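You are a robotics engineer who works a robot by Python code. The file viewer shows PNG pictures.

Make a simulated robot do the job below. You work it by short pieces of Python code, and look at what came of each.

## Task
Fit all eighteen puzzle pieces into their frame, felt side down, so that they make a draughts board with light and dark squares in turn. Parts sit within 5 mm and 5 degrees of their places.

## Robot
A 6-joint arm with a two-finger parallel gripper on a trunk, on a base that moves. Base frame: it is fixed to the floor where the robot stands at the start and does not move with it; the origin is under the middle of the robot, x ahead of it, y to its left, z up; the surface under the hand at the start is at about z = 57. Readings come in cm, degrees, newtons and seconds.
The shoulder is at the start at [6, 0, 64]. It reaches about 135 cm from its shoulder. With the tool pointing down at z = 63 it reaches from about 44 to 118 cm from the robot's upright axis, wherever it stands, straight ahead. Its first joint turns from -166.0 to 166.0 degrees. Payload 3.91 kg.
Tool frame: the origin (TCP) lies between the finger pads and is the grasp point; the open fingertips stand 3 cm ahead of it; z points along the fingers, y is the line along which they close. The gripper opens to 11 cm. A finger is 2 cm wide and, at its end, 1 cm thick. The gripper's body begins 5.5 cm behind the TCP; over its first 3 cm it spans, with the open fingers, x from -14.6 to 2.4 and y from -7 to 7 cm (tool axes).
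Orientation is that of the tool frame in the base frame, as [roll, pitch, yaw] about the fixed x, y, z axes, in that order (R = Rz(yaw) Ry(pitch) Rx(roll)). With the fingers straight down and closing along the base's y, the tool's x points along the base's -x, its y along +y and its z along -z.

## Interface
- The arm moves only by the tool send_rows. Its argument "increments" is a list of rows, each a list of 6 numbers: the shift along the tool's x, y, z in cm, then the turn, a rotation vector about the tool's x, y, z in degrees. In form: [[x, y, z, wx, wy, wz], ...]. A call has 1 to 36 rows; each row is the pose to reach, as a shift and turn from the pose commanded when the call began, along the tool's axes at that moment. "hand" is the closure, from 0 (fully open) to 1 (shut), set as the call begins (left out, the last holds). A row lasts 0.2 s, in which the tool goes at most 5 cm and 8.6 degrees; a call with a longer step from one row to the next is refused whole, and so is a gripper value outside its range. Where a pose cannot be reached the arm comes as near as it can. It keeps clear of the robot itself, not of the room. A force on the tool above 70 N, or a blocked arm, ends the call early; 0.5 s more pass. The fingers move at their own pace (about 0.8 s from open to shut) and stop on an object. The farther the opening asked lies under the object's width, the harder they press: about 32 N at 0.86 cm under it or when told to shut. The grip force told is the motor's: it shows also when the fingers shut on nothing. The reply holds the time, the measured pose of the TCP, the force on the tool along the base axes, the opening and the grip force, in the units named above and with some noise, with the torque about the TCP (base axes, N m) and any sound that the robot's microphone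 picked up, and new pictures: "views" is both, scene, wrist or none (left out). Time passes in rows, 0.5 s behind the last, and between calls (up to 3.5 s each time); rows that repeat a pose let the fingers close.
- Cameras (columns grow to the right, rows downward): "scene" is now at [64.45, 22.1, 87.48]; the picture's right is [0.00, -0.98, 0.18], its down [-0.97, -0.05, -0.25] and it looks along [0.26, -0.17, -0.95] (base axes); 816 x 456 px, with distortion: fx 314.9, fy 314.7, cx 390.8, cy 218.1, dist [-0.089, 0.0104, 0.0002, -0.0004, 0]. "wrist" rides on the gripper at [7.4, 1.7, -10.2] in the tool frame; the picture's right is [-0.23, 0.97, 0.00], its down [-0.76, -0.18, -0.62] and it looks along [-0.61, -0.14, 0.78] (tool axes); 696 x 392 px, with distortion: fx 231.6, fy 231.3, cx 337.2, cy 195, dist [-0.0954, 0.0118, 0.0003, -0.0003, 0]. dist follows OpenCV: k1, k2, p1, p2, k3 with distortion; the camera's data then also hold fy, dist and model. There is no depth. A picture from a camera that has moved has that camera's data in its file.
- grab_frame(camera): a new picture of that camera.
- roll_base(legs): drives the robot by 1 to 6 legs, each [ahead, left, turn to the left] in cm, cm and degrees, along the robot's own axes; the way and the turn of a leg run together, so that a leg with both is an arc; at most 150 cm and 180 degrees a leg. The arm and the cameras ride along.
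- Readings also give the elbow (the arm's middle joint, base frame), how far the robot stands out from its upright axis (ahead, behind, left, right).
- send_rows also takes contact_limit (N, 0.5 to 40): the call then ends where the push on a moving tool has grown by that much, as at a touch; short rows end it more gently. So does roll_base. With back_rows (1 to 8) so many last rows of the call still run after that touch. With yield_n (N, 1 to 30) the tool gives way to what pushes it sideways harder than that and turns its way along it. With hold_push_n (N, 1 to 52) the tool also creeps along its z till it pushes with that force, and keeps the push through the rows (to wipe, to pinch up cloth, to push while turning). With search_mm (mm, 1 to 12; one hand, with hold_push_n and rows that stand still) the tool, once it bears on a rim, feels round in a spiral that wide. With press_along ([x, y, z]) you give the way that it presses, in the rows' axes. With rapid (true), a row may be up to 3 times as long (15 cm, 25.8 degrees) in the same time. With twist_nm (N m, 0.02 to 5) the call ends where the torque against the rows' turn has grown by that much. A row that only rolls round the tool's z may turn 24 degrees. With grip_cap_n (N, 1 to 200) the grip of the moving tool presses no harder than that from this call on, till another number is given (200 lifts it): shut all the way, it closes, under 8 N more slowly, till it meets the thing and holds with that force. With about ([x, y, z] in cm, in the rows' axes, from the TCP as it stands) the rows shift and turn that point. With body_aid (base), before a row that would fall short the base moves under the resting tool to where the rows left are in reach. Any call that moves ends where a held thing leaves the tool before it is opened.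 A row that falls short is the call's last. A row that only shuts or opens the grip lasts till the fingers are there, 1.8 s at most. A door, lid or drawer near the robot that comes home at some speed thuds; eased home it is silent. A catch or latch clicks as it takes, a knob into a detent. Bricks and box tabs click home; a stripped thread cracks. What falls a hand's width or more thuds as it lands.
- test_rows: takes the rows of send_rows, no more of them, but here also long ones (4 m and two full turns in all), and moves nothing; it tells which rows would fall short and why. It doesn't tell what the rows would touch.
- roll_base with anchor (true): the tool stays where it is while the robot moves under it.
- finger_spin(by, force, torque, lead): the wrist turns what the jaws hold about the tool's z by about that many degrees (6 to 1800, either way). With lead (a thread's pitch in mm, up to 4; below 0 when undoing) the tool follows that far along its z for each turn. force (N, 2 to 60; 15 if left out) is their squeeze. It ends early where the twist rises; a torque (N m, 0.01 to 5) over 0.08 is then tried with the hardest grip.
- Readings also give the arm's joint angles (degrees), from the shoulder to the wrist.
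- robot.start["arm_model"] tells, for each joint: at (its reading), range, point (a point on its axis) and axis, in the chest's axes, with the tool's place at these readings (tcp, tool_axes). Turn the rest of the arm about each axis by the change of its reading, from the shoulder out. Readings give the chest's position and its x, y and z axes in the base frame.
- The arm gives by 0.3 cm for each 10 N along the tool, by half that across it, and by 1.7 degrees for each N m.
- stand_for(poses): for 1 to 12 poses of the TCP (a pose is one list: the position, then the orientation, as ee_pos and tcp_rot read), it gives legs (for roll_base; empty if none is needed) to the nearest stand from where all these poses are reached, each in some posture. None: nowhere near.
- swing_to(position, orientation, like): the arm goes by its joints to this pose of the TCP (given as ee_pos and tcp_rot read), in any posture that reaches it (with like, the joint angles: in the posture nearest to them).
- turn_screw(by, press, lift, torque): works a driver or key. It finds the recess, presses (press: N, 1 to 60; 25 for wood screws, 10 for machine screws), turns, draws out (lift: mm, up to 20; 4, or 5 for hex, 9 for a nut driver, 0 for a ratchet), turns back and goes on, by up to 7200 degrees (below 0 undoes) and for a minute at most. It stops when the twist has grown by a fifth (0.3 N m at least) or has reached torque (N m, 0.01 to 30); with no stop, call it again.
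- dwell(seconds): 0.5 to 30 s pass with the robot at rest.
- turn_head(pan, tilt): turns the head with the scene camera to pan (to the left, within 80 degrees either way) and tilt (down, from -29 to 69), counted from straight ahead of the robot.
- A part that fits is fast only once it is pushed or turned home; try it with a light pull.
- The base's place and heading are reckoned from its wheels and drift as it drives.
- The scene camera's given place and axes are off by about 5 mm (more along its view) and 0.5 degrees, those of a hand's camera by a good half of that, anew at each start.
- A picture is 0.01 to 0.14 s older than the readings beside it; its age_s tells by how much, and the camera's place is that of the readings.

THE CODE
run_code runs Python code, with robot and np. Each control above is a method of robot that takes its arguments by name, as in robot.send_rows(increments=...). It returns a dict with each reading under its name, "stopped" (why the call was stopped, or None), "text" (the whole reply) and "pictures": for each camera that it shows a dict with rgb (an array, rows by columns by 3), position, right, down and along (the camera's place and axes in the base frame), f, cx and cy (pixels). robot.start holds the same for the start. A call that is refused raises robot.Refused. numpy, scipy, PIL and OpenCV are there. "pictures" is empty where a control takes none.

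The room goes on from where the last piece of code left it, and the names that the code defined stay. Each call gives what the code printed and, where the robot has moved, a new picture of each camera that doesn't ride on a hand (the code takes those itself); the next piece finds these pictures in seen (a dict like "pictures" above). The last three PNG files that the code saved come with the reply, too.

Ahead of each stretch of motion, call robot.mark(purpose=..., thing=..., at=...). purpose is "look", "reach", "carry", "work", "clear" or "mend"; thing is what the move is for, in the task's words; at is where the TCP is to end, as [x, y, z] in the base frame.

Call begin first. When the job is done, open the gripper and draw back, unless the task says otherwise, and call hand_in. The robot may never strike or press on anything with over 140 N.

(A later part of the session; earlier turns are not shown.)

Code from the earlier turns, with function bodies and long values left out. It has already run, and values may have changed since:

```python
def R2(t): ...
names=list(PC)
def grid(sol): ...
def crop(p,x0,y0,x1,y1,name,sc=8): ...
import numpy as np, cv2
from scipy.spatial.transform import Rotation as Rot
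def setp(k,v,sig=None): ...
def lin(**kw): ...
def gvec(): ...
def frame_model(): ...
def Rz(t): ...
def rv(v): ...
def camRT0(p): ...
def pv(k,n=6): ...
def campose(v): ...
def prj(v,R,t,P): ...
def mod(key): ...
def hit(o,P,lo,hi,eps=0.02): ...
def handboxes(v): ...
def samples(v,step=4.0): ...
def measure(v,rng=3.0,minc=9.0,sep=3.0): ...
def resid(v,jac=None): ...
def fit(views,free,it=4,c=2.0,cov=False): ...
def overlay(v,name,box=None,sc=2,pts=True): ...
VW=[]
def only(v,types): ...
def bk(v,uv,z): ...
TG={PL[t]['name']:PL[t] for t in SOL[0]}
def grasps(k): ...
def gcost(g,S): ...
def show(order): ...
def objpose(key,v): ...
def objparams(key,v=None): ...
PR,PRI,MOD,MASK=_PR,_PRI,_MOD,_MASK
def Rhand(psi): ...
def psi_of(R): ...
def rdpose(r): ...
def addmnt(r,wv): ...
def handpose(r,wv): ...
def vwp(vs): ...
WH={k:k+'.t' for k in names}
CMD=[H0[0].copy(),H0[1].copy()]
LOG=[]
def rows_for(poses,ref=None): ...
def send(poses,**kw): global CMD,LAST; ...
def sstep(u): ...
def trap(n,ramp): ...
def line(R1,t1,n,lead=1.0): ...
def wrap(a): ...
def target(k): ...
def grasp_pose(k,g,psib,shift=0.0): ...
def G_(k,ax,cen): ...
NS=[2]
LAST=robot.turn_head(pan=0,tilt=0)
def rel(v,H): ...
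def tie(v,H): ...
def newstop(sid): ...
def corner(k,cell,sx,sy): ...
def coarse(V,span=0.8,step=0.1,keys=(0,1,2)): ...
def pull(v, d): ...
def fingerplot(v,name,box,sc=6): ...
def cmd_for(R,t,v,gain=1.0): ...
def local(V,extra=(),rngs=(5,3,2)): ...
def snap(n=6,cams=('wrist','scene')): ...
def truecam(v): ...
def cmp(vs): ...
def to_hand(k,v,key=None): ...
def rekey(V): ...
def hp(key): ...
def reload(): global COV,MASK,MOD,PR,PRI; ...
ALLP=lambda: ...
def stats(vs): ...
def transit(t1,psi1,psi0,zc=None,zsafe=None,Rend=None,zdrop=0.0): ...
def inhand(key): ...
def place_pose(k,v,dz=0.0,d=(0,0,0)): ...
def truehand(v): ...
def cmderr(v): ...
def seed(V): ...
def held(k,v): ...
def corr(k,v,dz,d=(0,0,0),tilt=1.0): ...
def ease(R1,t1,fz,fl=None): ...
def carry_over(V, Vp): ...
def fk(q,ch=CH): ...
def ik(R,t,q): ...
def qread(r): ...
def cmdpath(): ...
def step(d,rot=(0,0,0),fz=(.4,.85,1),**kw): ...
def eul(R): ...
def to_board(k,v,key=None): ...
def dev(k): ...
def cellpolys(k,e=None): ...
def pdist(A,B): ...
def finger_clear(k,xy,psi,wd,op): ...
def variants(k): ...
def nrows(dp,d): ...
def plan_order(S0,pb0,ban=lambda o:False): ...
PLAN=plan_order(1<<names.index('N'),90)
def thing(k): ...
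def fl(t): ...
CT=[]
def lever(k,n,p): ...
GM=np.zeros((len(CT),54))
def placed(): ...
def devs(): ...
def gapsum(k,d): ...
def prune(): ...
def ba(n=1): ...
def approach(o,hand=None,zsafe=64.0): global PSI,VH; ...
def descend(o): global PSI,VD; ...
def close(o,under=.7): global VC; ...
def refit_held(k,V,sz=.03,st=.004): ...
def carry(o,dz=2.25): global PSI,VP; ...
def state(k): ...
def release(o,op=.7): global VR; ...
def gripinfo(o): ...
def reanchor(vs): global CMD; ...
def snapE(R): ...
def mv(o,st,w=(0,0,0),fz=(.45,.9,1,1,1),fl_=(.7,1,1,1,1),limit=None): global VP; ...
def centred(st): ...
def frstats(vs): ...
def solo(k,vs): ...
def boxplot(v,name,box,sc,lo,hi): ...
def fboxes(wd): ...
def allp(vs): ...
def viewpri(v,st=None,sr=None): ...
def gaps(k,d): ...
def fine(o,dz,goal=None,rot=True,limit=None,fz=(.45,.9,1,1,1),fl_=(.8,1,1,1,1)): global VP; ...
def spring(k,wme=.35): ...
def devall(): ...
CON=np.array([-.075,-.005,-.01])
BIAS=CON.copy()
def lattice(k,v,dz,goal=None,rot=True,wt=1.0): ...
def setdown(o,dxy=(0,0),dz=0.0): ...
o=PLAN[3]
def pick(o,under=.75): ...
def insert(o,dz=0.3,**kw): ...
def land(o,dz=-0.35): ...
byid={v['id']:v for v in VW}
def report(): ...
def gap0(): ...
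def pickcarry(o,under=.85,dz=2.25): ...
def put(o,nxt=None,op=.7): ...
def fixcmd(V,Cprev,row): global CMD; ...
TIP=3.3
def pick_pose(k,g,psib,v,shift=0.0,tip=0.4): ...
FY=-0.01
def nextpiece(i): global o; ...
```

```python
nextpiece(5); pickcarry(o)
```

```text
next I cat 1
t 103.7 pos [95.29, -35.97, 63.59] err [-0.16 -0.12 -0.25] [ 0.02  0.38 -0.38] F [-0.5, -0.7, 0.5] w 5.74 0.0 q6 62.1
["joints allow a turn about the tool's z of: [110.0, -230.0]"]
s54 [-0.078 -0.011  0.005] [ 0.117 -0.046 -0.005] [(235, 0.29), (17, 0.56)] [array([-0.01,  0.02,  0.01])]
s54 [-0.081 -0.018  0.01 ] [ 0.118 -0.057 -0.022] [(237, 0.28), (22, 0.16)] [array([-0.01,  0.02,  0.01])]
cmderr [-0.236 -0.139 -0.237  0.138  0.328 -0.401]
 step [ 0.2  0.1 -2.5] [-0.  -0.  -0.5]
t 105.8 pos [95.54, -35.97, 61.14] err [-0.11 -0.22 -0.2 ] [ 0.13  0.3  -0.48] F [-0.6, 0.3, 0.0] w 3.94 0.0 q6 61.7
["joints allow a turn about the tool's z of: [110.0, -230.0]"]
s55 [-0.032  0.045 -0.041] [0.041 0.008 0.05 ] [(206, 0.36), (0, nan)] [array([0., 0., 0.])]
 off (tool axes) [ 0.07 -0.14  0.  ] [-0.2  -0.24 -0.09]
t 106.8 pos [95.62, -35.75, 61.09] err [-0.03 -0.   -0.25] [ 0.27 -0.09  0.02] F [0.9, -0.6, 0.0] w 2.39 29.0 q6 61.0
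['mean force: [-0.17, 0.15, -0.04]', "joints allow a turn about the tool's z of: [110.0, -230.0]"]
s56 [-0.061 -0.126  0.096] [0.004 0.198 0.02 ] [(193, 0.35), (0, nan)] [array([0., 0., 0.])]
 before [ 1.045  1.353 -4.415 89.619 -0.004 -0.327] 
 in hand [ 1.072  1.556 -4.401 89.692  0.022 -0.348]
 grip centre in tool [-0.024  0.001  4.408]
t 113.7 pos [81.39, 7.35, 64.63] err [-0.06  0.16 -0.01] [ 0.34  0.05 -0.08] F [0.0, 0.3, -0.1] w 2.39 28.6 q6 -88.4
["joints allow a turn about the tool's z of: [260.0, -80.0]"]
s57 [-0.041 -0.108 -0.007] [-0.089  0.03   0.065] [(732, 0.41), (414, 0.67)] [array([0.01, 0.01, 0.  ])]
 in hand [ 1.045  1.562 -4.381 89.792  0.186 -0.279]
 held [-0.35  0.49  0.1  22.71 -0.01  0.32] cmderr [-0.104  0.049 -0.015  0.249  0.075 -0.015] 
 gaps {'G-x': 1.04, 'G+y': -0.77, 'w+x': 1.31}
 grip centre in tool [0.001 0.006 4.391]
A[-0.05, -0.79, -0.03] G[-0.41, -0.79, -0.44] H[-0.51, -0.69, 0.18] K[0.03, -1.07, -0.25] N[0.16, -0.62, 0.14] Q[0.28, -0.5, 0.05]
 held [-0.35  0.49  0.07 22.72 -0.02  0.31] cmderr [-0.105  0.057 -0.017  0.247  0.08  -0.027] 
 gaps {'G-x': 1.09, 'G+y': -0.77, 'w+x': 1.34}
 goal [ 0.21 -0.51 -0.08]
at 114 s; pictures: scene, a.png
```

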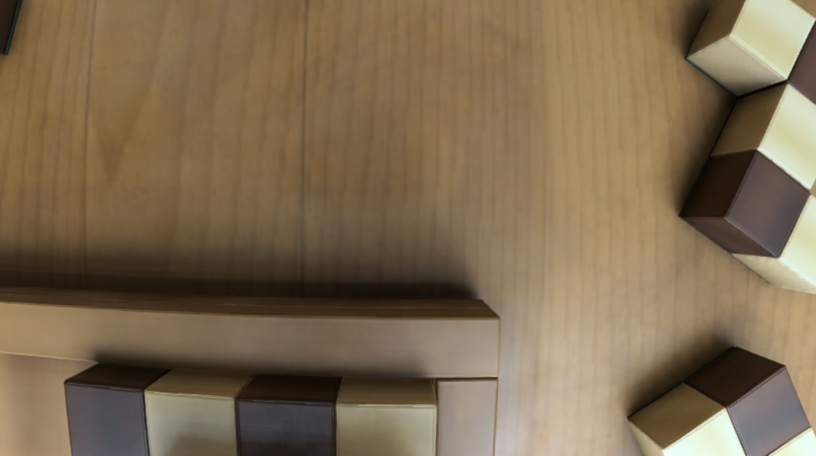

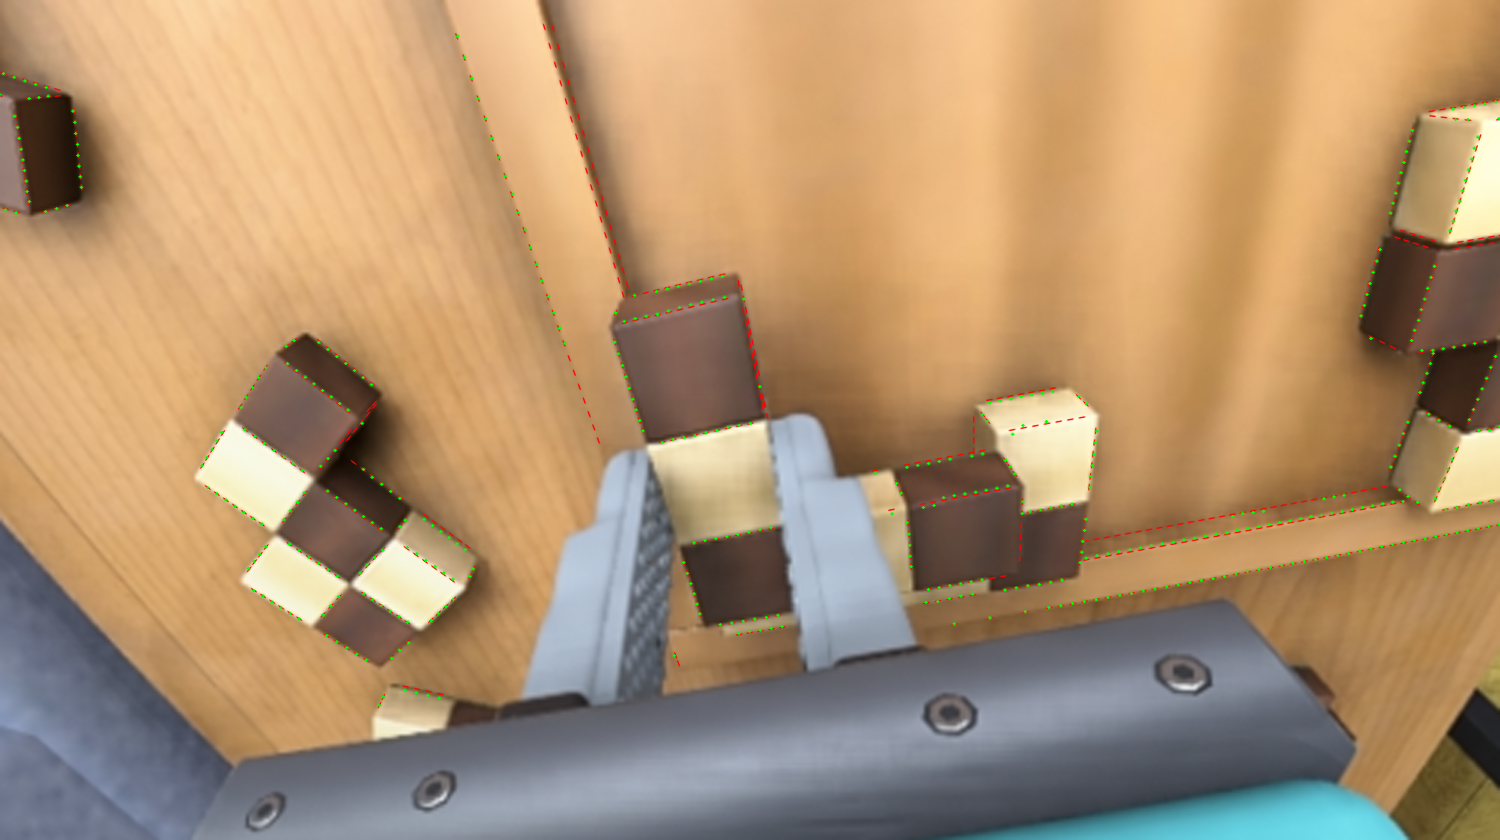

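```python
byid={v['id']:v for v in VW}
def reanchor(vs,since):
    global CMD,CON,BIAS
    A=[];b=[]; p0=np.array([70,0,62.])
    for v in vs:
        e=cmderr(v); r=v['cmd'][1]-p0; X=np.array([[0,r[2],-r[1]],[-r[2],0,r[0]],[r[1],-r[0],0]])
        A+= [np.c_[np.eye(3),X]/.05,np.c_[np.zeros((3,3)),np.eye(3)]/np.radians(.15)]; b+=[e[:3]/.05,np.radians(e[3:])/np.radians(.15)]
    x=np.linalg.lstsq(np.vstack(A),np.concatenate(b),rcond=None)[0]; Rx=rv(x[3:]); print('anchor',x[:3].round(3),np.degrees(x[3:]).round(3))
    f=lambda C:(Rx@C[0],Rx@(C[1]-p0)+p0+x[:3])
    CMD=list(f(CMD))
    for v in VW:
        if 'cmd' in v and int(v['sid'][1:])>=since: v['cmd']=f(v['cmd'])
    for v in vs: print(v['id'],cmderr(v))
    CON=np.zeros(3); BIAS=np.zeros(3)
reanchor([byid[f's{i}w'] for i in(50,53,54,55,56,57)],50)
h=insert(o,0.4,goal=(0.0,-1.3,0.0))
```

```text
anchor [-0.088 -0.071 -0.055] [ 0.143  0.156 -0.085]
s50w [ 0.002 -0.053 -0.002 -0.091 -0.037  0.11 ]
s53w [ 0.011 -0.029 -0.046 -0.113  0.052  0.087]
s54w [-0.077 -0.009 -0.028 -0.006  0.171 -0.307]
s55w [ 0.028 -0.052 -0.027  0.022  0.144 -0.337]
s56w [ 0.07  -0.009  0.053  0.133 -0.045  0.12 ]
s57w [-0.035  0.151  0.052  0.104 -0.076  0.058]
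 goal [ 0.  -1.3  0. ] step [ 0.01  -0.176 -1.859] [0.5 0.  0. ] -> expect [ 0.   -1.3   0.07  4.   -0.02 -0.19]
t 115.7 pos [81.4, 7.14, 62.7] err [ 0.04  0.07 -0.06] [ 0.09 -0.02  0.  ] F [-0.4, 0.4, -0.2] w 2.39 28.6 q6 -88.5
['mean force: [-0.01, 0.01, -0.73]', "joints allow a turn about the tool's z of: [260.0, -80.0]"]
s58 [-0.08  -0.075  0.01 ] [-0.004  0.002  0.054] [(645, 0.32), (209, 0.86)] [array([0.01, 0.  , 0.01])]
 held [-0.42 -1.36  0.08  3.48 -0.04 -0.13] cmderr [-0.038 -0.01  -0.052  0.084 -0.016  0.059] 
 gaps {'G-x': 1.01, 'G+y': 1.08, 'w+x': 1.4}
 wanted [ 0.01 -0.18 -1.86] went [-0.028 -0.186 -1.911] [ 0.44  0.02 -0.  ]
at 116 s; pictures: scene
```

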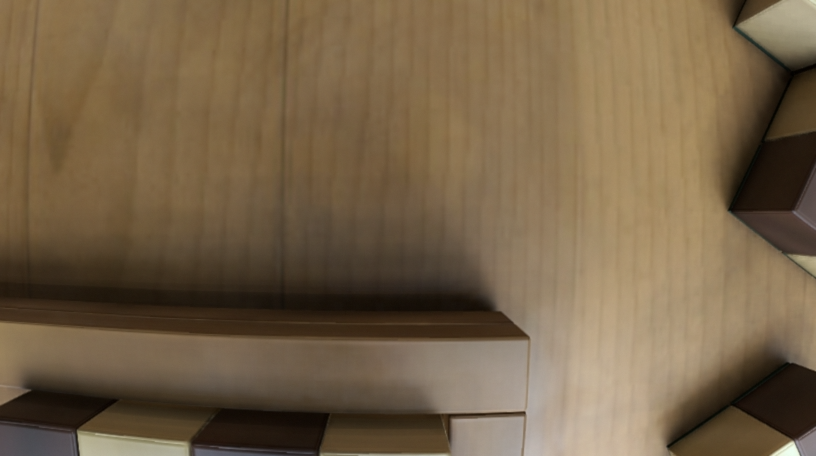

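```python
def setdown(o,dxy=(0,0),dz=0.0):
    h=held(o['k'],VP[0]); d=R2(PR['fr2'])@np.array(dxy,float)/10
    return mv(o,(d[0],d[1],(dz-h[3])/10),fz=(.25,.65,.93,1,1,1),fl_=(.6,1,1,1,1,1),limit=10)
def moved(ks,V,sig=None):
    """give these placed pieces new poses from views V on"""
    fr_=[]
    for k in ks:
        old=pv(WH[k],3); key=f'{k}.b{NS[0]}_'
        for i in range(3): setp(key+str(i),old[i],None if sig is None else (sig if i<2 else sig/4)); fr_.append(key+str(i))
        WH[k]=key
    rekey(V); local(V,fr_,(6,4,3,2)); print({k:dev(k) for k in ks})
h=setdown(o,(.8,2.1),-.2)
moved(['G'],VP); state('I'); overlay(VP[1],'a.png')
```

```text
t 117.1 pos [81.45, 7.27, 62.33] err [ 0.03 -0.02 -0.06] [0.08 0.08 0.  ] F [-3.2, 0.9, 0.5] w 2.39 28.4 q6 -88.4
['mean force: [-1.74, 0.27, 0.05]', "joints allow a turn about the tool's z of: [260.0, -80.0]"]
s59 [-0.027  0.016  0.044] [-0.001  0.014 -0.007] [(641, 0.4), (149, 0.9)] [array([ 0.01, -0.05, -0.08])]
 held [ 0.69  0.8   0.01  0.15 -0.03 -0.01] cmderr [ 0.    -0.003 -0.02   0.079  0.095 -0.004] 
 gaps {'G-x': 2.16, 'G+y': -1.05, 'w+x': 0.35}
 told [ 0.065  0.215 -0.368] (0, 0, 0) went [ 0.103  0.221 -0.336] [-0.11 -0.    0.06] [-5.6, 26.4, 0.0, 103.7, -0.4, 49.5, -88.4]
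s59 [-0.025  0.018  0.044] [-0.006  0.018 -0.009] [(626, 0.32), (153, 0.99)] [array([-0.  , -0.01, -0.04])]
{'G': array([-0.46,  0.24,  0.11])}
 held [ 0.71  0.82  0.01  0.15 -0.04 -0.01] cmderr [ 0.002 -0.001 -0.021  0.074  0.099 -0.006] 
 gaps {'G-x': 2.11, 'G+y': 0.39, 'w+x': 0.33}
at 117 s; pictures: scene, a.png
```

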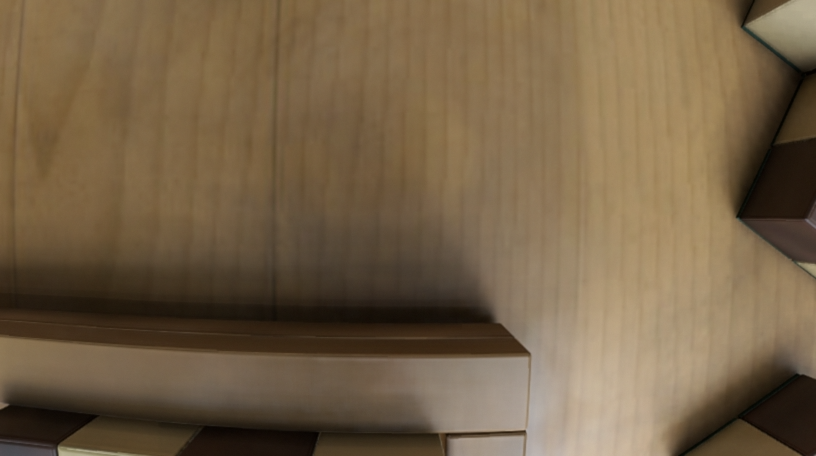

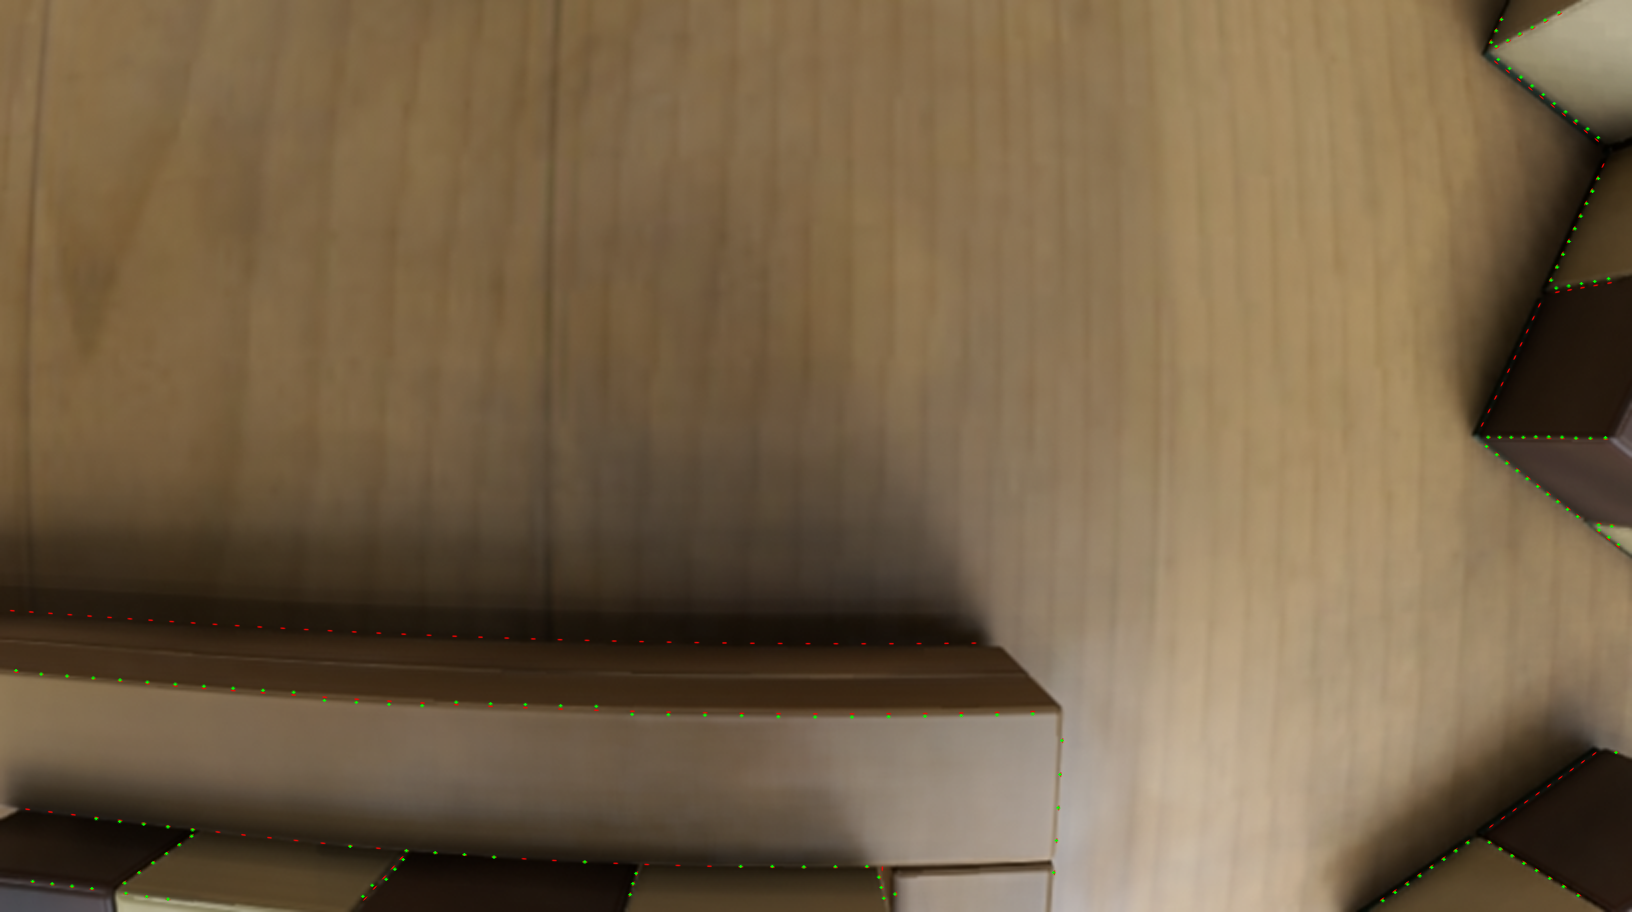

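```python
release(o); ba(); devall(); nextpiece(6); pickcarry(o,.75)
```

```text
t 117.8 pos [81.52, 7.21, 62.4] err [ 0.1  -0.08  0.01] [-0.03  0.27  0.  ] F [-0.7, 0.1, -0.4] w 3.19 0.1 q6 -88.3
['mean force: [-0.92, 0.45, -0.23]', "joints allow a turn about the tool's z of: [260.0, -80.0]"]
s60 [-0.001  0.071 -0.089] [ 0.116 -0.046 -0.017] [(649, 0.32), (147, 0.96)] [array([-0.01, -0.01, -0.01])]
 placed [ 0.64  0.49 -0.02] {'G-x': 2.04, 'G+y': 0.7, 'w+x': 0.4}
A[-0.04, -0.78, -0.03] G[-0.47, 0.29, 0.19] H[-0.52, -0.68, 0.19] I[0.64, 0.5, -0.02] K[0.03, -1.06, -0.24] N[0.17, -0.62, 0.14] Q[0.34, -0.5, 0.04]
next F cat 0
t 120.7 pos [97.69, -6.05, 63.73] err [ 0.03 -0.12 -0.09] [-0.14 -0.22  0.02] F [0.1, 0.4, -0.3] w 3.19 0.0 q6 -154.5
["joints allow a turn about the tool's z of: [320.0, -10.0]"]
s61 [-0.124  0.154  0.174] [ 0.1    0.103 -0.321] [(428, 0.34), (281, 0.4)] [array([ 0.01, -0.03,  0.02])]
s61 [-0.134  0.157  0.177] [ 0.099  0.091 -0.309] [(428, 0.33), (282, 0.42)] [array([ 0.02, -0.04,  0.02])]
cmderr [-0.106  0.04   0.091 -0.046 -0.126 -0.289]
 step [ 0.1 -0.  -3.5] [ 0.  -0.  -0.5]
t 122.2 pos [97.74, -5.92, 60.34] err [-0.02  0.01  0.02] [-0.05 -0.04  0.22] F [0.2, -0.7, 0.0] w 9.08 0.0 q6 -155.0
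["joints allow a turn about the tool's z of: [320.0, -10.0]"]
s62 [0.001 0.043 0.04 ] [-0.059 -0.008 -0.096] [(467, 0.33), (62, 0.54)] [array([ 0.01, -0.02,  0.02])]
 off (tool axes) [-0.05  0.09 -0.03] [ 0.15 -0.14  0.55]
t 123.0 pos [97.7, -5.94, 60.32] err [-0.06 -0.01  0.  ] [-0.13  0.    0.22] F [0.9, -0.6, 0.8] w 7.63 25.4 q6 -154.9
['mean force: [-0.01, -0.08, 0.29]', "joints allow a turn about the tool's z of: [320.0, -10.0]"]
s63 [ 0.001 -0.013  0.022] [ 0.045  0.012 -0.114] [(450, 0.33), (62, 0.45)] [array([ 0.01, -0.02,  0.02])]
 before [ -0.393  -1.745  -3.581 179.472  -0.166  -0.068] 
 in hand [ -0.359  -1.717  -3.582 179.349  -0.168  -0.068]
 grip centre in tool [-0.094  0.011  3.587]
t 128.9 pos [65.84, 3.34, 63.69] err [-0.06 -0.14 -0.1 ] [0.01 0.06 0.32] F [0.7, -0.8, -0.2] w 7.63 25.4 q6 -1.9
["joints allow a turn about the tool's z of: [170.0, -170.0]"]
s64 [0.101 0.117 0.099] [ 0.    -0.002 -0.03 ] [(1065, 0.32), (363, 0.66)] [array([0.  , 0.  , 0.02])]
 in hand [ -0.353  -1.737  -3.573 179.344  -0.1    -0.124]
 held [ 0.5  -0.44  0.44 22.54  0.   -0.03] cmderr [ 0.041 -0.021 -0.005  0.015  0.06   0.29 ] 
 gaps {'A-y': 1.08, 'H-x': 1.88, 'H+y': 0.96, 'Q-x': 0.73}
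 grip centre in tool [-0.1   -0.009  3.575]
A[-0.04, -0.83, -0.02] G[-0.47, 0.23, 0.09] H[-0.54, -0.71, 0.21] I[0.64, 0.48, 0.05] K[0.03, -1.11, -0.22] N[0.15, -0.67, 0.16] Q[0.28, -0.46, 0.02]
 held [ 0.49 -0.46  0.44 22.56  0.01 -0.02] cmderr [ 0.038 -0.023 -0.008  0.015  0.069  0.298] 
 gaps {'A-y': 1.11, 'H-x': 1.9, 'H+y': 0.96, 'Q-x': 0.78}
 goal [-0.34 -0.28 -0.05]
at 129 s; pictures: scene, a.png
```

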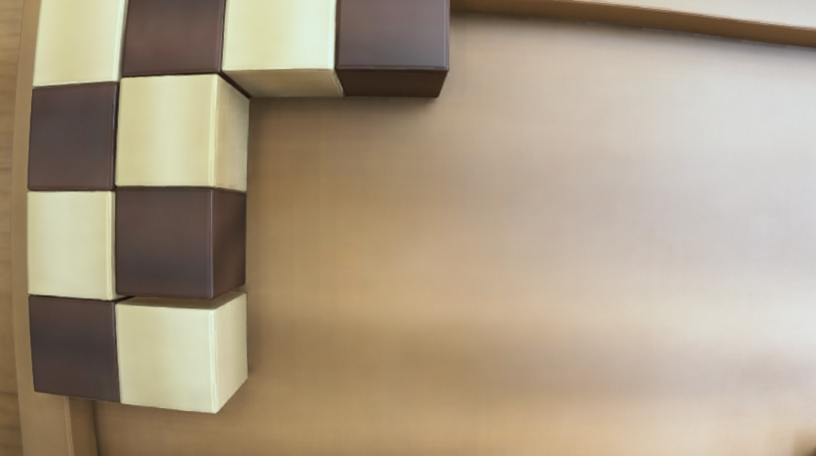

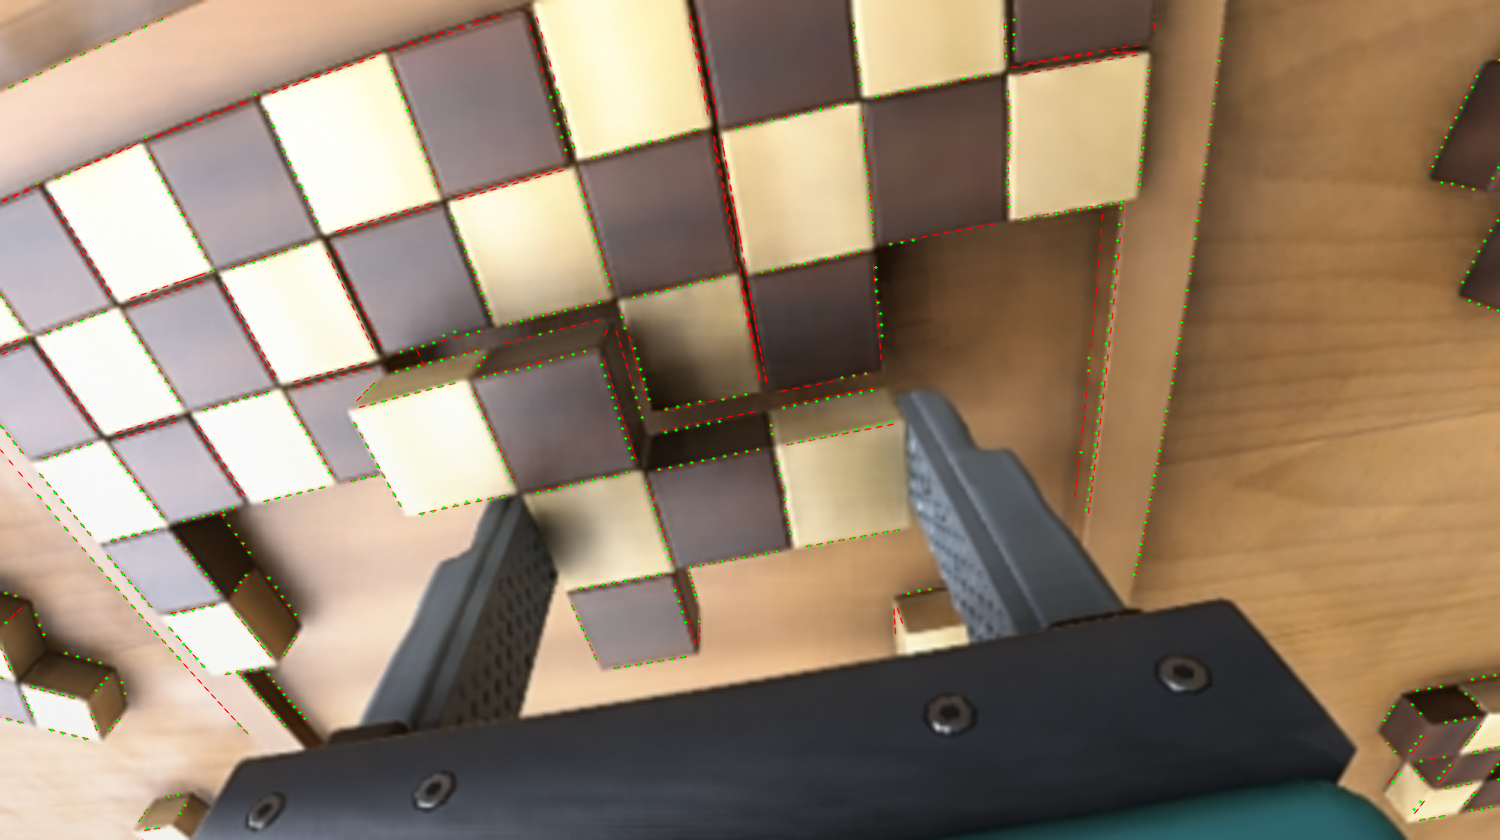

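```python
def fine(o,dz,goal=None,rot=True,limit=None,fz=(.45,.9,1,1,1),fl_=(.8,1,1,1,1)):
    global VP
    k=o['k']; R,t=lattice(k,VP[0],dz,goal,rot); Vp=VP; st=t-CMD[1]; ce=cmderr(VP[0]); t=t+ce[:3]-CON; R=rv(np.radians(ce[3:])*.8)@R
    Cp=tuple(CMD)
    send(ease(R,t,list(fz),list(fl_)),**({} if limit is None else dict(contact_limit=limit)))
    V=snap()
    if LAST['stopped']: seed(V)
    else: carry_over(V,VP)
    VP=V; local(V)
    if LAST['stopped']: fixcmd(V,Cp,LOG[-1][0][-1])
    h=state(k)
    (R0,t0),(R1,t1)=truehand(Vp[0]),truehand(VP[0]); print(' wanted',st.round(2),'went',(t1-t0).round(3),np.degrees(Rot.from_matrix(R0.T@R1).as_rotvec()).round(2))
    return h
print(put(o,7))
```

```text
goal [ 0.19 -0.54 -0.01] step [-0.014 -0.012 -1.956] [0.  0.  0.5] -> expect [ 0.19 -0.54 -0.06  3.    0.   -0.02]
t 130.8 pos [65.89, 3.29, 61.83] err [-0.03 -0.15 -0.  ] [ 0.01 -0.09  0.08] F [0.0, 0.1, -0.8] w 7.63 24.8 q6 -1.4
['mean force: [-0.18, -0.06, -0.27]', "joints allow a turn about the tool's z of: [170.0, -170.0]"]
s65 [ 0.008  0.081 -0.009] [-0.003  0.173 -0.023] [(985, 0.32), (216, 1.05)] [array([-0.01,  0.01, -0.  ])]
 held [-0.16 -1.23 -0.06  2.91  0.02  0.05] cmderr [-0.027 -0.072 -0.01   0.009  0.079  0.058] 
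 gaps {'A-y': 0.62, 'H-x': 1.15, 'H+y': 1.53, 'Q-x': 0.58}
 wanted [-0.01 -0.01 -1.96] went [-0.04  -0.083 -1.966] [-0.01  0.06  0.5 ]
t 132.2 pos [65.99, 3.5, 61.59] err [ 0.07 -0.04  0.09] [ 0.01 -0.09  0.08] F [-0.8, -0.5, -0.9] w 7.63 25.6 q6 -1.4
['mean force: [0.3, 0.26, 0.15]', "joints allow a turn about the tool's z of: [170.0, -170.0]"]
s66 [-0.009  0.003 -0.051] [ 0.046  0.168 -0.01 ] [(970, 0.32), (134, 0.88)] [array([-0.02,  0.02, -0.03])]
 held [ 0.77  0.06 -0.04  0.07  0.06  0.04] cmderr [ 0.063 -0.035  0.034  0.058  0.074  0.072] 
 gaps {'A-y': 1.91, 'H-x': 2.1, 'H+y': 0.26, 'Q-x': 1.5}
 told [-0.007  0.095 -0.326] (0, 0, 0) went [ 0.083  0.131 -0.282] [-0.05 -0.01 -0.01] [-3.3, 15.0, 0.0, 123.1, 0.2, 41.7, -1.4]
t 132.8 pos [65.95, 3.5, 61.57] err [ 0.03 -0.04  0.07] [0.   0.01 0.08] F [-0.2, 1.4, 0.3] w 8.45 0.1 q6 -1.4
['mean force: [-0.36, -0.11, 0.01]', "joints allow a turn about the tool's z of: [170.0, -170.0]"]
s67 [-0.004  0.002 -0.051] [ 0.053  0.117 -0.011] [(975, 0.3), (143, 1.04)] [array([-0.01,  0.01, -0.  ])]
 placed [ 0.76  0.02 -0.11] {'A-y': 1.88, 'H-x': 2.03, 'H+y': 0.25, 'Q-x': 1.53}
A[-0.06, -0.85, -0.05] F[0.75, 0.03, -0.11] G[-0.48, 0.22, 0.05] H[-0.56, -0.7, 0.23] I[0.63, 0.44, 0.04] K[0.02, -1.11, -0.19] N[0.12, -0.7, 0.19] Q[0.26, -0.43, 0.02]
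next J cat 0
t 136.6 pos [81.86, -23.37, 63.74] err [ 0.09 -0.01 -0.07] [ 0.12 -0.02 -0.08] F [-0.7, -0.2, 0.7] w 8.45 0.1 q6 -25.0
["joints allow a turn about the tool's z of: [190.0, -140.0]"]
s68 [-0.032 -0.021 -0.015] [-0.075  0.132  0.063] [(411, 0.27), (53, 0.68)] [array([ 0.01, -0.01,  0.02])]
s68 [-0.027 -0.022 -0.01 ] [-0.083  0.132  0.072] [(411, 0.27), (50, 0.68)] [array([ 0.02, -0.01,  0.02])]
cmderr [ 0.065 -0.03  -0.082  0.041  0.108 -0.008]
True
at 137 s; pictures: scene, a.png
```

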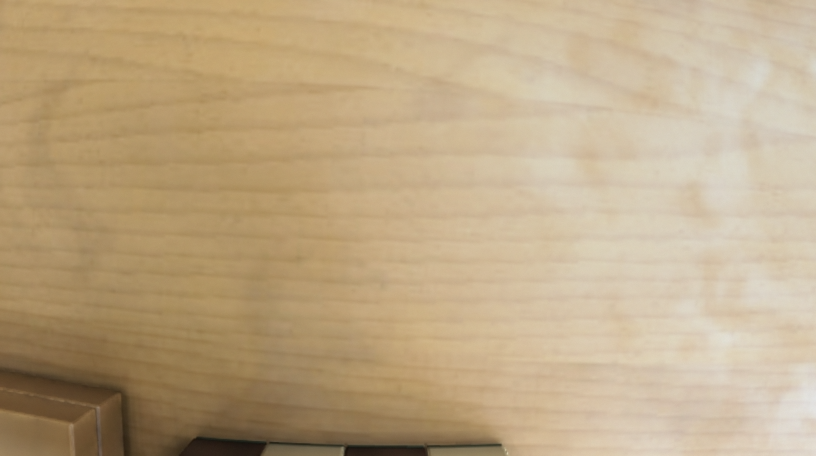

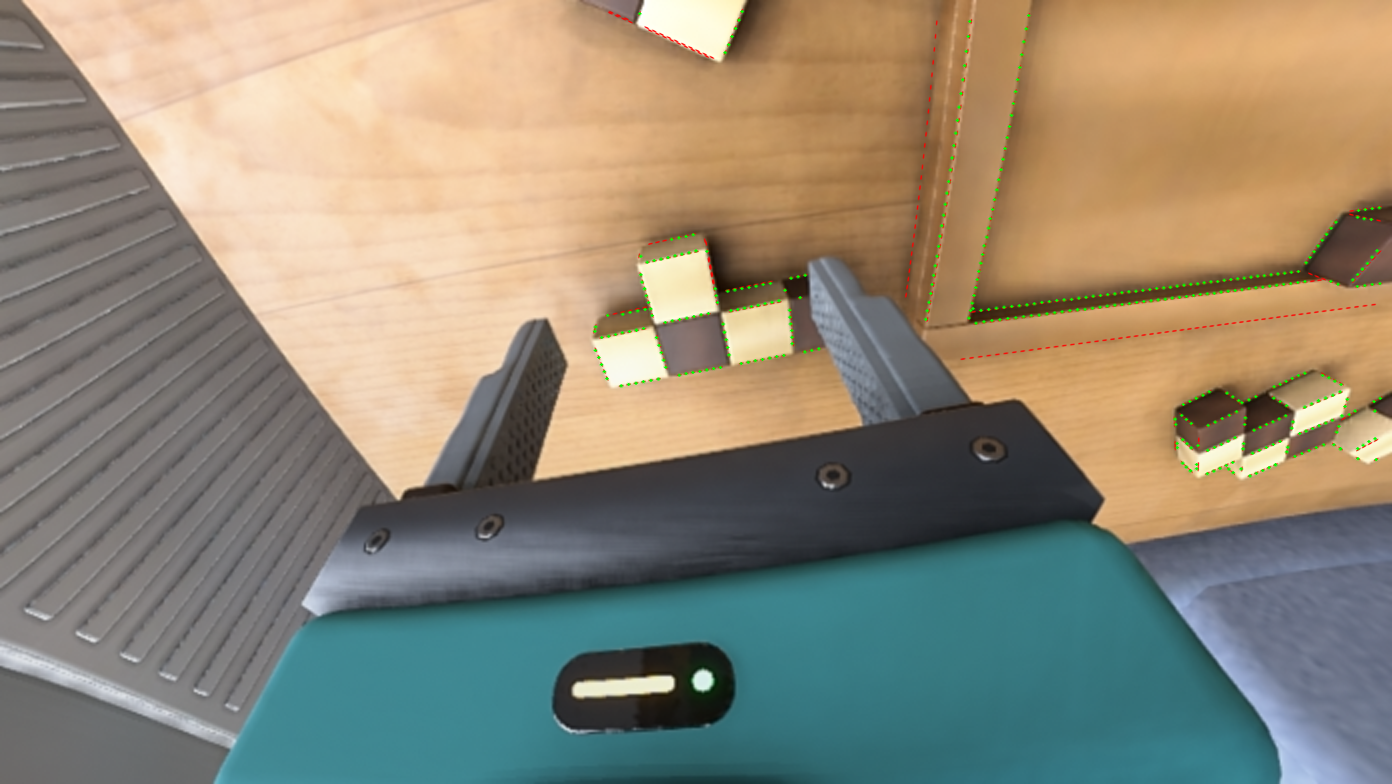

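```python
CON=np.array([.015,-.02,0.]); BIAS=CON.copy()
def setdown(o,dxy=(0,0),dz=0.0,base=False):
    h=held(o['k'],VP[0]); d=np.array(dxy,float)/10 if base else R2(PR['fr2'])@np.array(dxy,float)/10
    print(' want',d.round(2),round((dz-h[3])/10,2))
    return mv(o,centred((d[0],d[1],(dz-h[3])/10)),fz=(.25,.65,.93,1,1,1),fl_=(.6,1,1,1,1,1),limit=10)
def future(k,d,wme=.12):
    """soft measure of how tight the later fits are, if piece k ends at d"""
    u=devs(); pl=placed(); b=names.index(k); u[3*b:3*b+3]=d
    ix=[3*names.index(j)+i for j in names if j!=k and j not in pl for i in range(3)]
    done=set(pl)|{'w','#'}; w_=np.array([0 if c[0] in done and c[1] in done else wme if {c[0],c[1]}<=done|{k} else .6 if c[1] in 'w#' else 1 for c in CT]); g0=gap0(); A=GM[:,ix]
    for _ in range(25 if ix else 0):
        e=w_*np.exp(-(g0+GM@u)/.4); H=A.T@(A*e[:,None])/.16+1e-6*np.eye(len(ix)); s_=np.linalg.solve(H,A.T@e/.4); u[ix]+=s_*min(1,.3/(np.abs(s_).max()+1e-12))
    return (w_*np.exp(-(g0+GM@u)/.4)).sum()
def bestland(k,h):
    c=[]
    for i in(-2,-1,0,1,2):
        for j in(-2,-1,0,1,2):
            d=np.r_[h[:2]+np.array([i,j])@R2(PR['fr2']),h[2]]; c.append((future(k,d)+.02*(abs(i)+abs(j)),i,j,d))
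    c.sort(key=lambda x:x[0]); print(' landings',[(round(x[0],2),x[1],x[2],x[3][:2].round(2).tolist()) for x in c[:3]],'here %.2f'%future(k,h[:3]))
    return c[0]
def land(o,dz=-0.3):
    h=held(o['k'],VP[0]); c=bestland(o['k'],h); return setdown(o,c[1:3],dz,base=True)
def put(o,nxt=None,op=.7):
    k=o['k']; h=insert(o,goal=spring(k,2.5)[0])
    if LAST['stopped'] or h[3]>5: return False
    h=land(o); c=bestland(k,h)
    if h[3]<.8 and min(gapsum(k,h[:3]).values())>-.2 and future(k,h[:3])-c[0]<.5:
        release(o,op); ba(); devall()
        if nxt is not None: nextpiece(nxt)
        return True
    return False
pickcarry(o,.75,1.45)
```

```text
step [-0.1  0.  -3.3] [ 0. -0.  0.]
t 138.4 pos [81.76, -23.3, 60.6] err [0.09 0.06 0.09] [ 0.21  0.09 -0.08] F [0.8, -0.3, 0.5] w 3.94 0.1 q6 -25.1
["joints allow a turn about the tool's z of: [190.0, -140.0]"]
s69 [ 0.025 -0.042 -0.098] [-0.102  0.07   0.077] [(357, 0.25), (0, nan)] [array([0., 0., 0.])]
 off (tool axes) [ 0.01 -0.01  0.1 ] [ 0.21 -0.18  0.25]
t 139.5 pos [81.74, -23.29, 60.64] err [0.07 0.07 0.13] [-0.1   0.15  0.12] F [-0.6, 0.2, 1.2] w 2.4 22.5 q6 -24.9
['mean force: [-0.26, 0.2, 0.09]', "joints allow a turn about the tool's z of: [190.0, -140.0]"]
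s70 [ 0.006 -0.039 -0.098] [ 0.027  0.057 -0.055] [(342, 0.27), (0, nan)] [array([0., 0., 0.])]
 before [ 2.127  0.984 -3.78  -0.319 -0.035 -0.253] 
 in hand [ 2.145  1.027 -3.78   0.054 -0.028 -0.245]
 grip centre in tool [-0.066 -0.015  3.788]
t 144.3 pos [77.23, -8.49, 63.17] err [-0.04  0.17 -0.02] [0.14 0.29 0.32] F [0.2, 0.5, -0.2] w 2.4 22.0 q6 79.1
["joints allow a turn about the tool's z of: [90.0, -250.0]"]
s71 [ 0.104 -0.14   0.042] [-0.099 -0.121 -0.12 ] [(516, 0.44), (228, 0.97)] [array([-0.01,  0.02, -0.02])]
 in hand [ 2.144  1.043 -3.766 -0.074  0.036 -0.136]
 held [ 0.66  0.57 -0.07 14.84 -0.04  0.05] cmderr [0.065 0.032 0.025 0.042 0.17  0.201] 
 gaps {'w-y': 1.55, 'w+x': 0.38}
 grip centre in tool [-0.062  0.006  3.771]
A[-0.06, -0.85, -0.06] F[0.79, 0.05, -0.07] G[-0.48, 0.23, 0.05] H[-0.56, -0.69, 0.23] I[0.63, 0.45, 0.04] K[0.03, -1.11, -0.19] N[0.11, -0.7, 0.2] Q[0.26, -0.42, 0.02]
 held [ 0.67  0.58 -0.07 14.84 -0.05  0.06] cmderr [0.063 0.041 0.027 0.036 0.172 0.2  ] 
 gaps {'w-y': 1.56, 'w+x': 0.37}
 goal [ 0.31 -0.34  0.05]
at 144 s; pictures: scene, a.png
```

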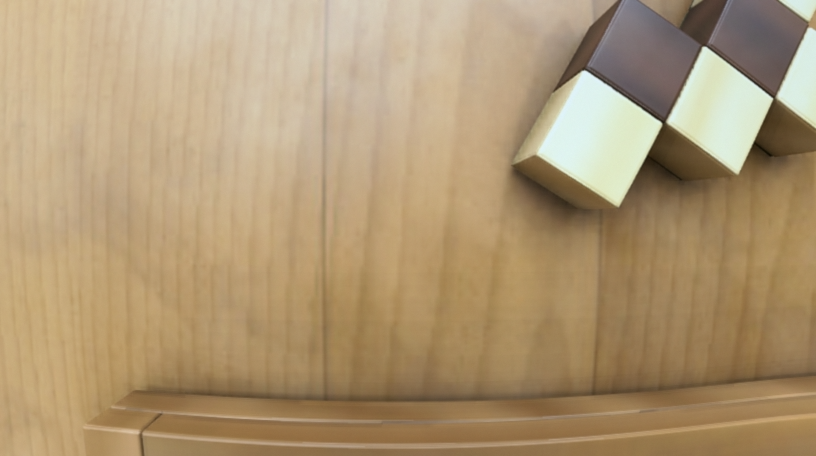

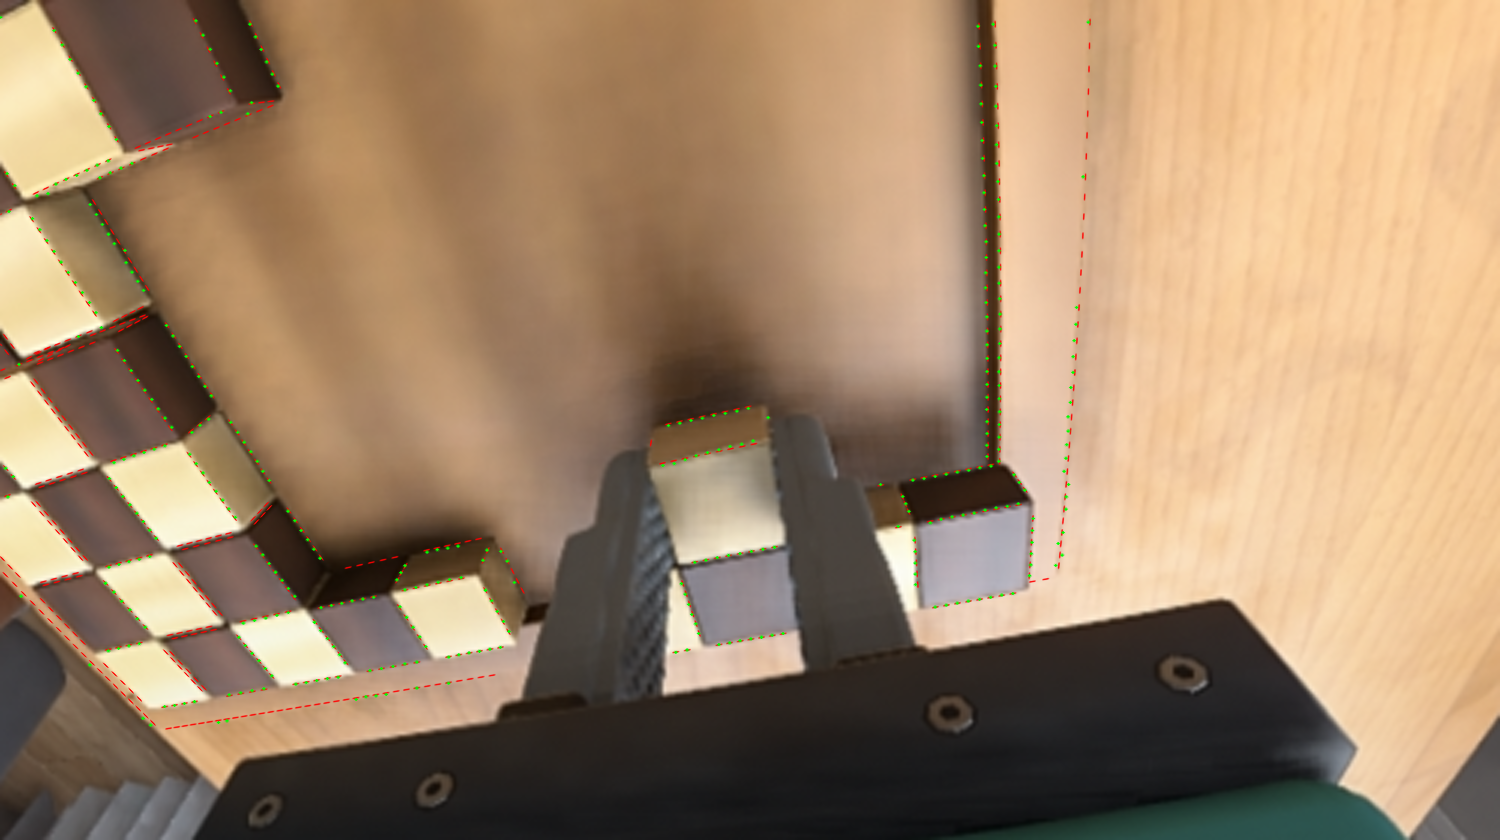

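```python
print(put(o,8))
```

```text
goal [-0.02  0.23  0.05] step [-0.068 -0.038 -1.184] [0. 0. 0.] -> expect [-0.02  0.23 -0.07  3.   -0.05  0.06]
t 146.2 pos [77.28, -8.55, 62.06] err [0.03 0.09 0.03] [0.11 0.15 0.16] F [-0.2, 0.8, -0.6] w 2.4 22.3 q6 79.1
['mean force: [0.06, -0.03, -0.3]', "joints allow a turn about the tool's z of: [90.0, -250.0]"]
s72 [-0.006 -0.038  0.079] [-0.148 -0.211 -0.077] [(484, 0.33), (142, 0.54)] [array([0.  , 0.03, 0.  ])]
 held [ 0.19  0.92 -0.03  4.12 -0.1  -0.03] cmderr [ 0.025  0.051  0.109 -0.036 -0.058  0.084] 
 gaps {'w-y': 1.94, 'w+x': 0.86}
 wanted [-0.07 -0.04 -1.18] went [-0.058  0.033 -1.076] [-0.09 -0.05 -0.04]
 landings [(np.float64(13.47), 0, -2, [0.05, -1.08]), (np.float64(13.48), 0, -1, [0.12, -0.08]), (np.float64(13.93), 1, -1, [1.12, -0.15])] here 15.70
 want [ 0.  -0.2] -0.44
t 147.6 pos [77.25, -8.76, 61.69] err [-0.01  0.01 -0.01] [0.02 0.05 0.06] F [0.1, 0.0, -0.8] w 2.4 22.2 q6 79.0
['mean force: [0.12, -0.05, -0.25]', "joints allow a turn about the tool's z of: [90.0, -250.0]"]
s73 [0.058 0.024 0.076] [-0.05  -0.157 -0.009] [(478, 0.32), (131, 0.63)] [array([0.01, 0.03, 0.01])]
 held [ 0.46 -0.58 -0.06  0.4  -0.1  -0.09] cmderr [ 0.05   0.031  0.069 -0.031 -0.111  0.051] 
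 gaps {'w-y': 0.41, 'w+x': 0.58}
 told [ 0.01  -0.129 -0.333] (0, 0, 0) went [ 0.035 -0.148 -0.373] [-0.05  0.    0.03] [7.0, 23.8, 0.0, 108.9, 0.0, 47.1, 79.0]
 landings [(np.float64(13.0), 0, 0, [0.46, -0.58]), (np.float64(13.78), -1, 0, [-0.54, -0.51]), (np.float64(14.3), 0, 1, [0.53, 0.42])] here 13.00
t 148.2 pos [77.21, -8.8, 61.66] err [-0.05 -0.03 -0.04] [0.11 0.15 0.06] F [0.4, -0.8, -0.2] w 3.23 0.1 q6 79.0
['mean force: [0.04, -0.52, 0.21]', "joints allow a turn about the tool's z of: [90.0, -250.0]"]
s74 [0.063 0.013 0.042] [-0.079 -0.107 -0.054] [(483, 0.31), (131, 0.71)] [array([0.01, 0.03, 0.03])]
 placed [ 0.38 -0.63 -0.07] {'w-y': 0.35, 'w+x': 0.66}
A[-0.06, -0.85, -0.06] F[0.83, 0.1, -0.0] G[-0.49, 0.24, 0.05] H[-0.56, -0.68, 0.23] I[0.62, 0.46, 0.05] J[0.41, -0.6, -0.06] K[0.03, -1.13, -0.18] N[0.11, -0.7, 0.21] Q[0.26, -0.41, 0.02]
next X cat 0
t 152.4 pos [61.86, 27.66, 63.71] err [ 0.03 -0.11 -0.1 ] [-0.14  0.    0.12] F [-0.5, 0.8, 1.2] w 3.23 0.1 q6 125.1
["joints allow a turn about the tool's z of: [40.0, -290.0]"]
s75 [ 0.013  0.085 -0.037] [0.112 0.077 0.076] [(287, 0.25), (153, 0.67)] [array([ 0.  , -0.02, -0.01])]
s75 [ 0.013  0.084 -0.035] [0.112 0.081 0.077] [(287, 0.25), (153, 0.68)] [array([ 0.  , -0.02, -0.01])]
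cmderr [ 0.04  -0.028 -0.134 -0.029  0.082  0.197]
True
at 152 s; pictures: scene, a.png
```

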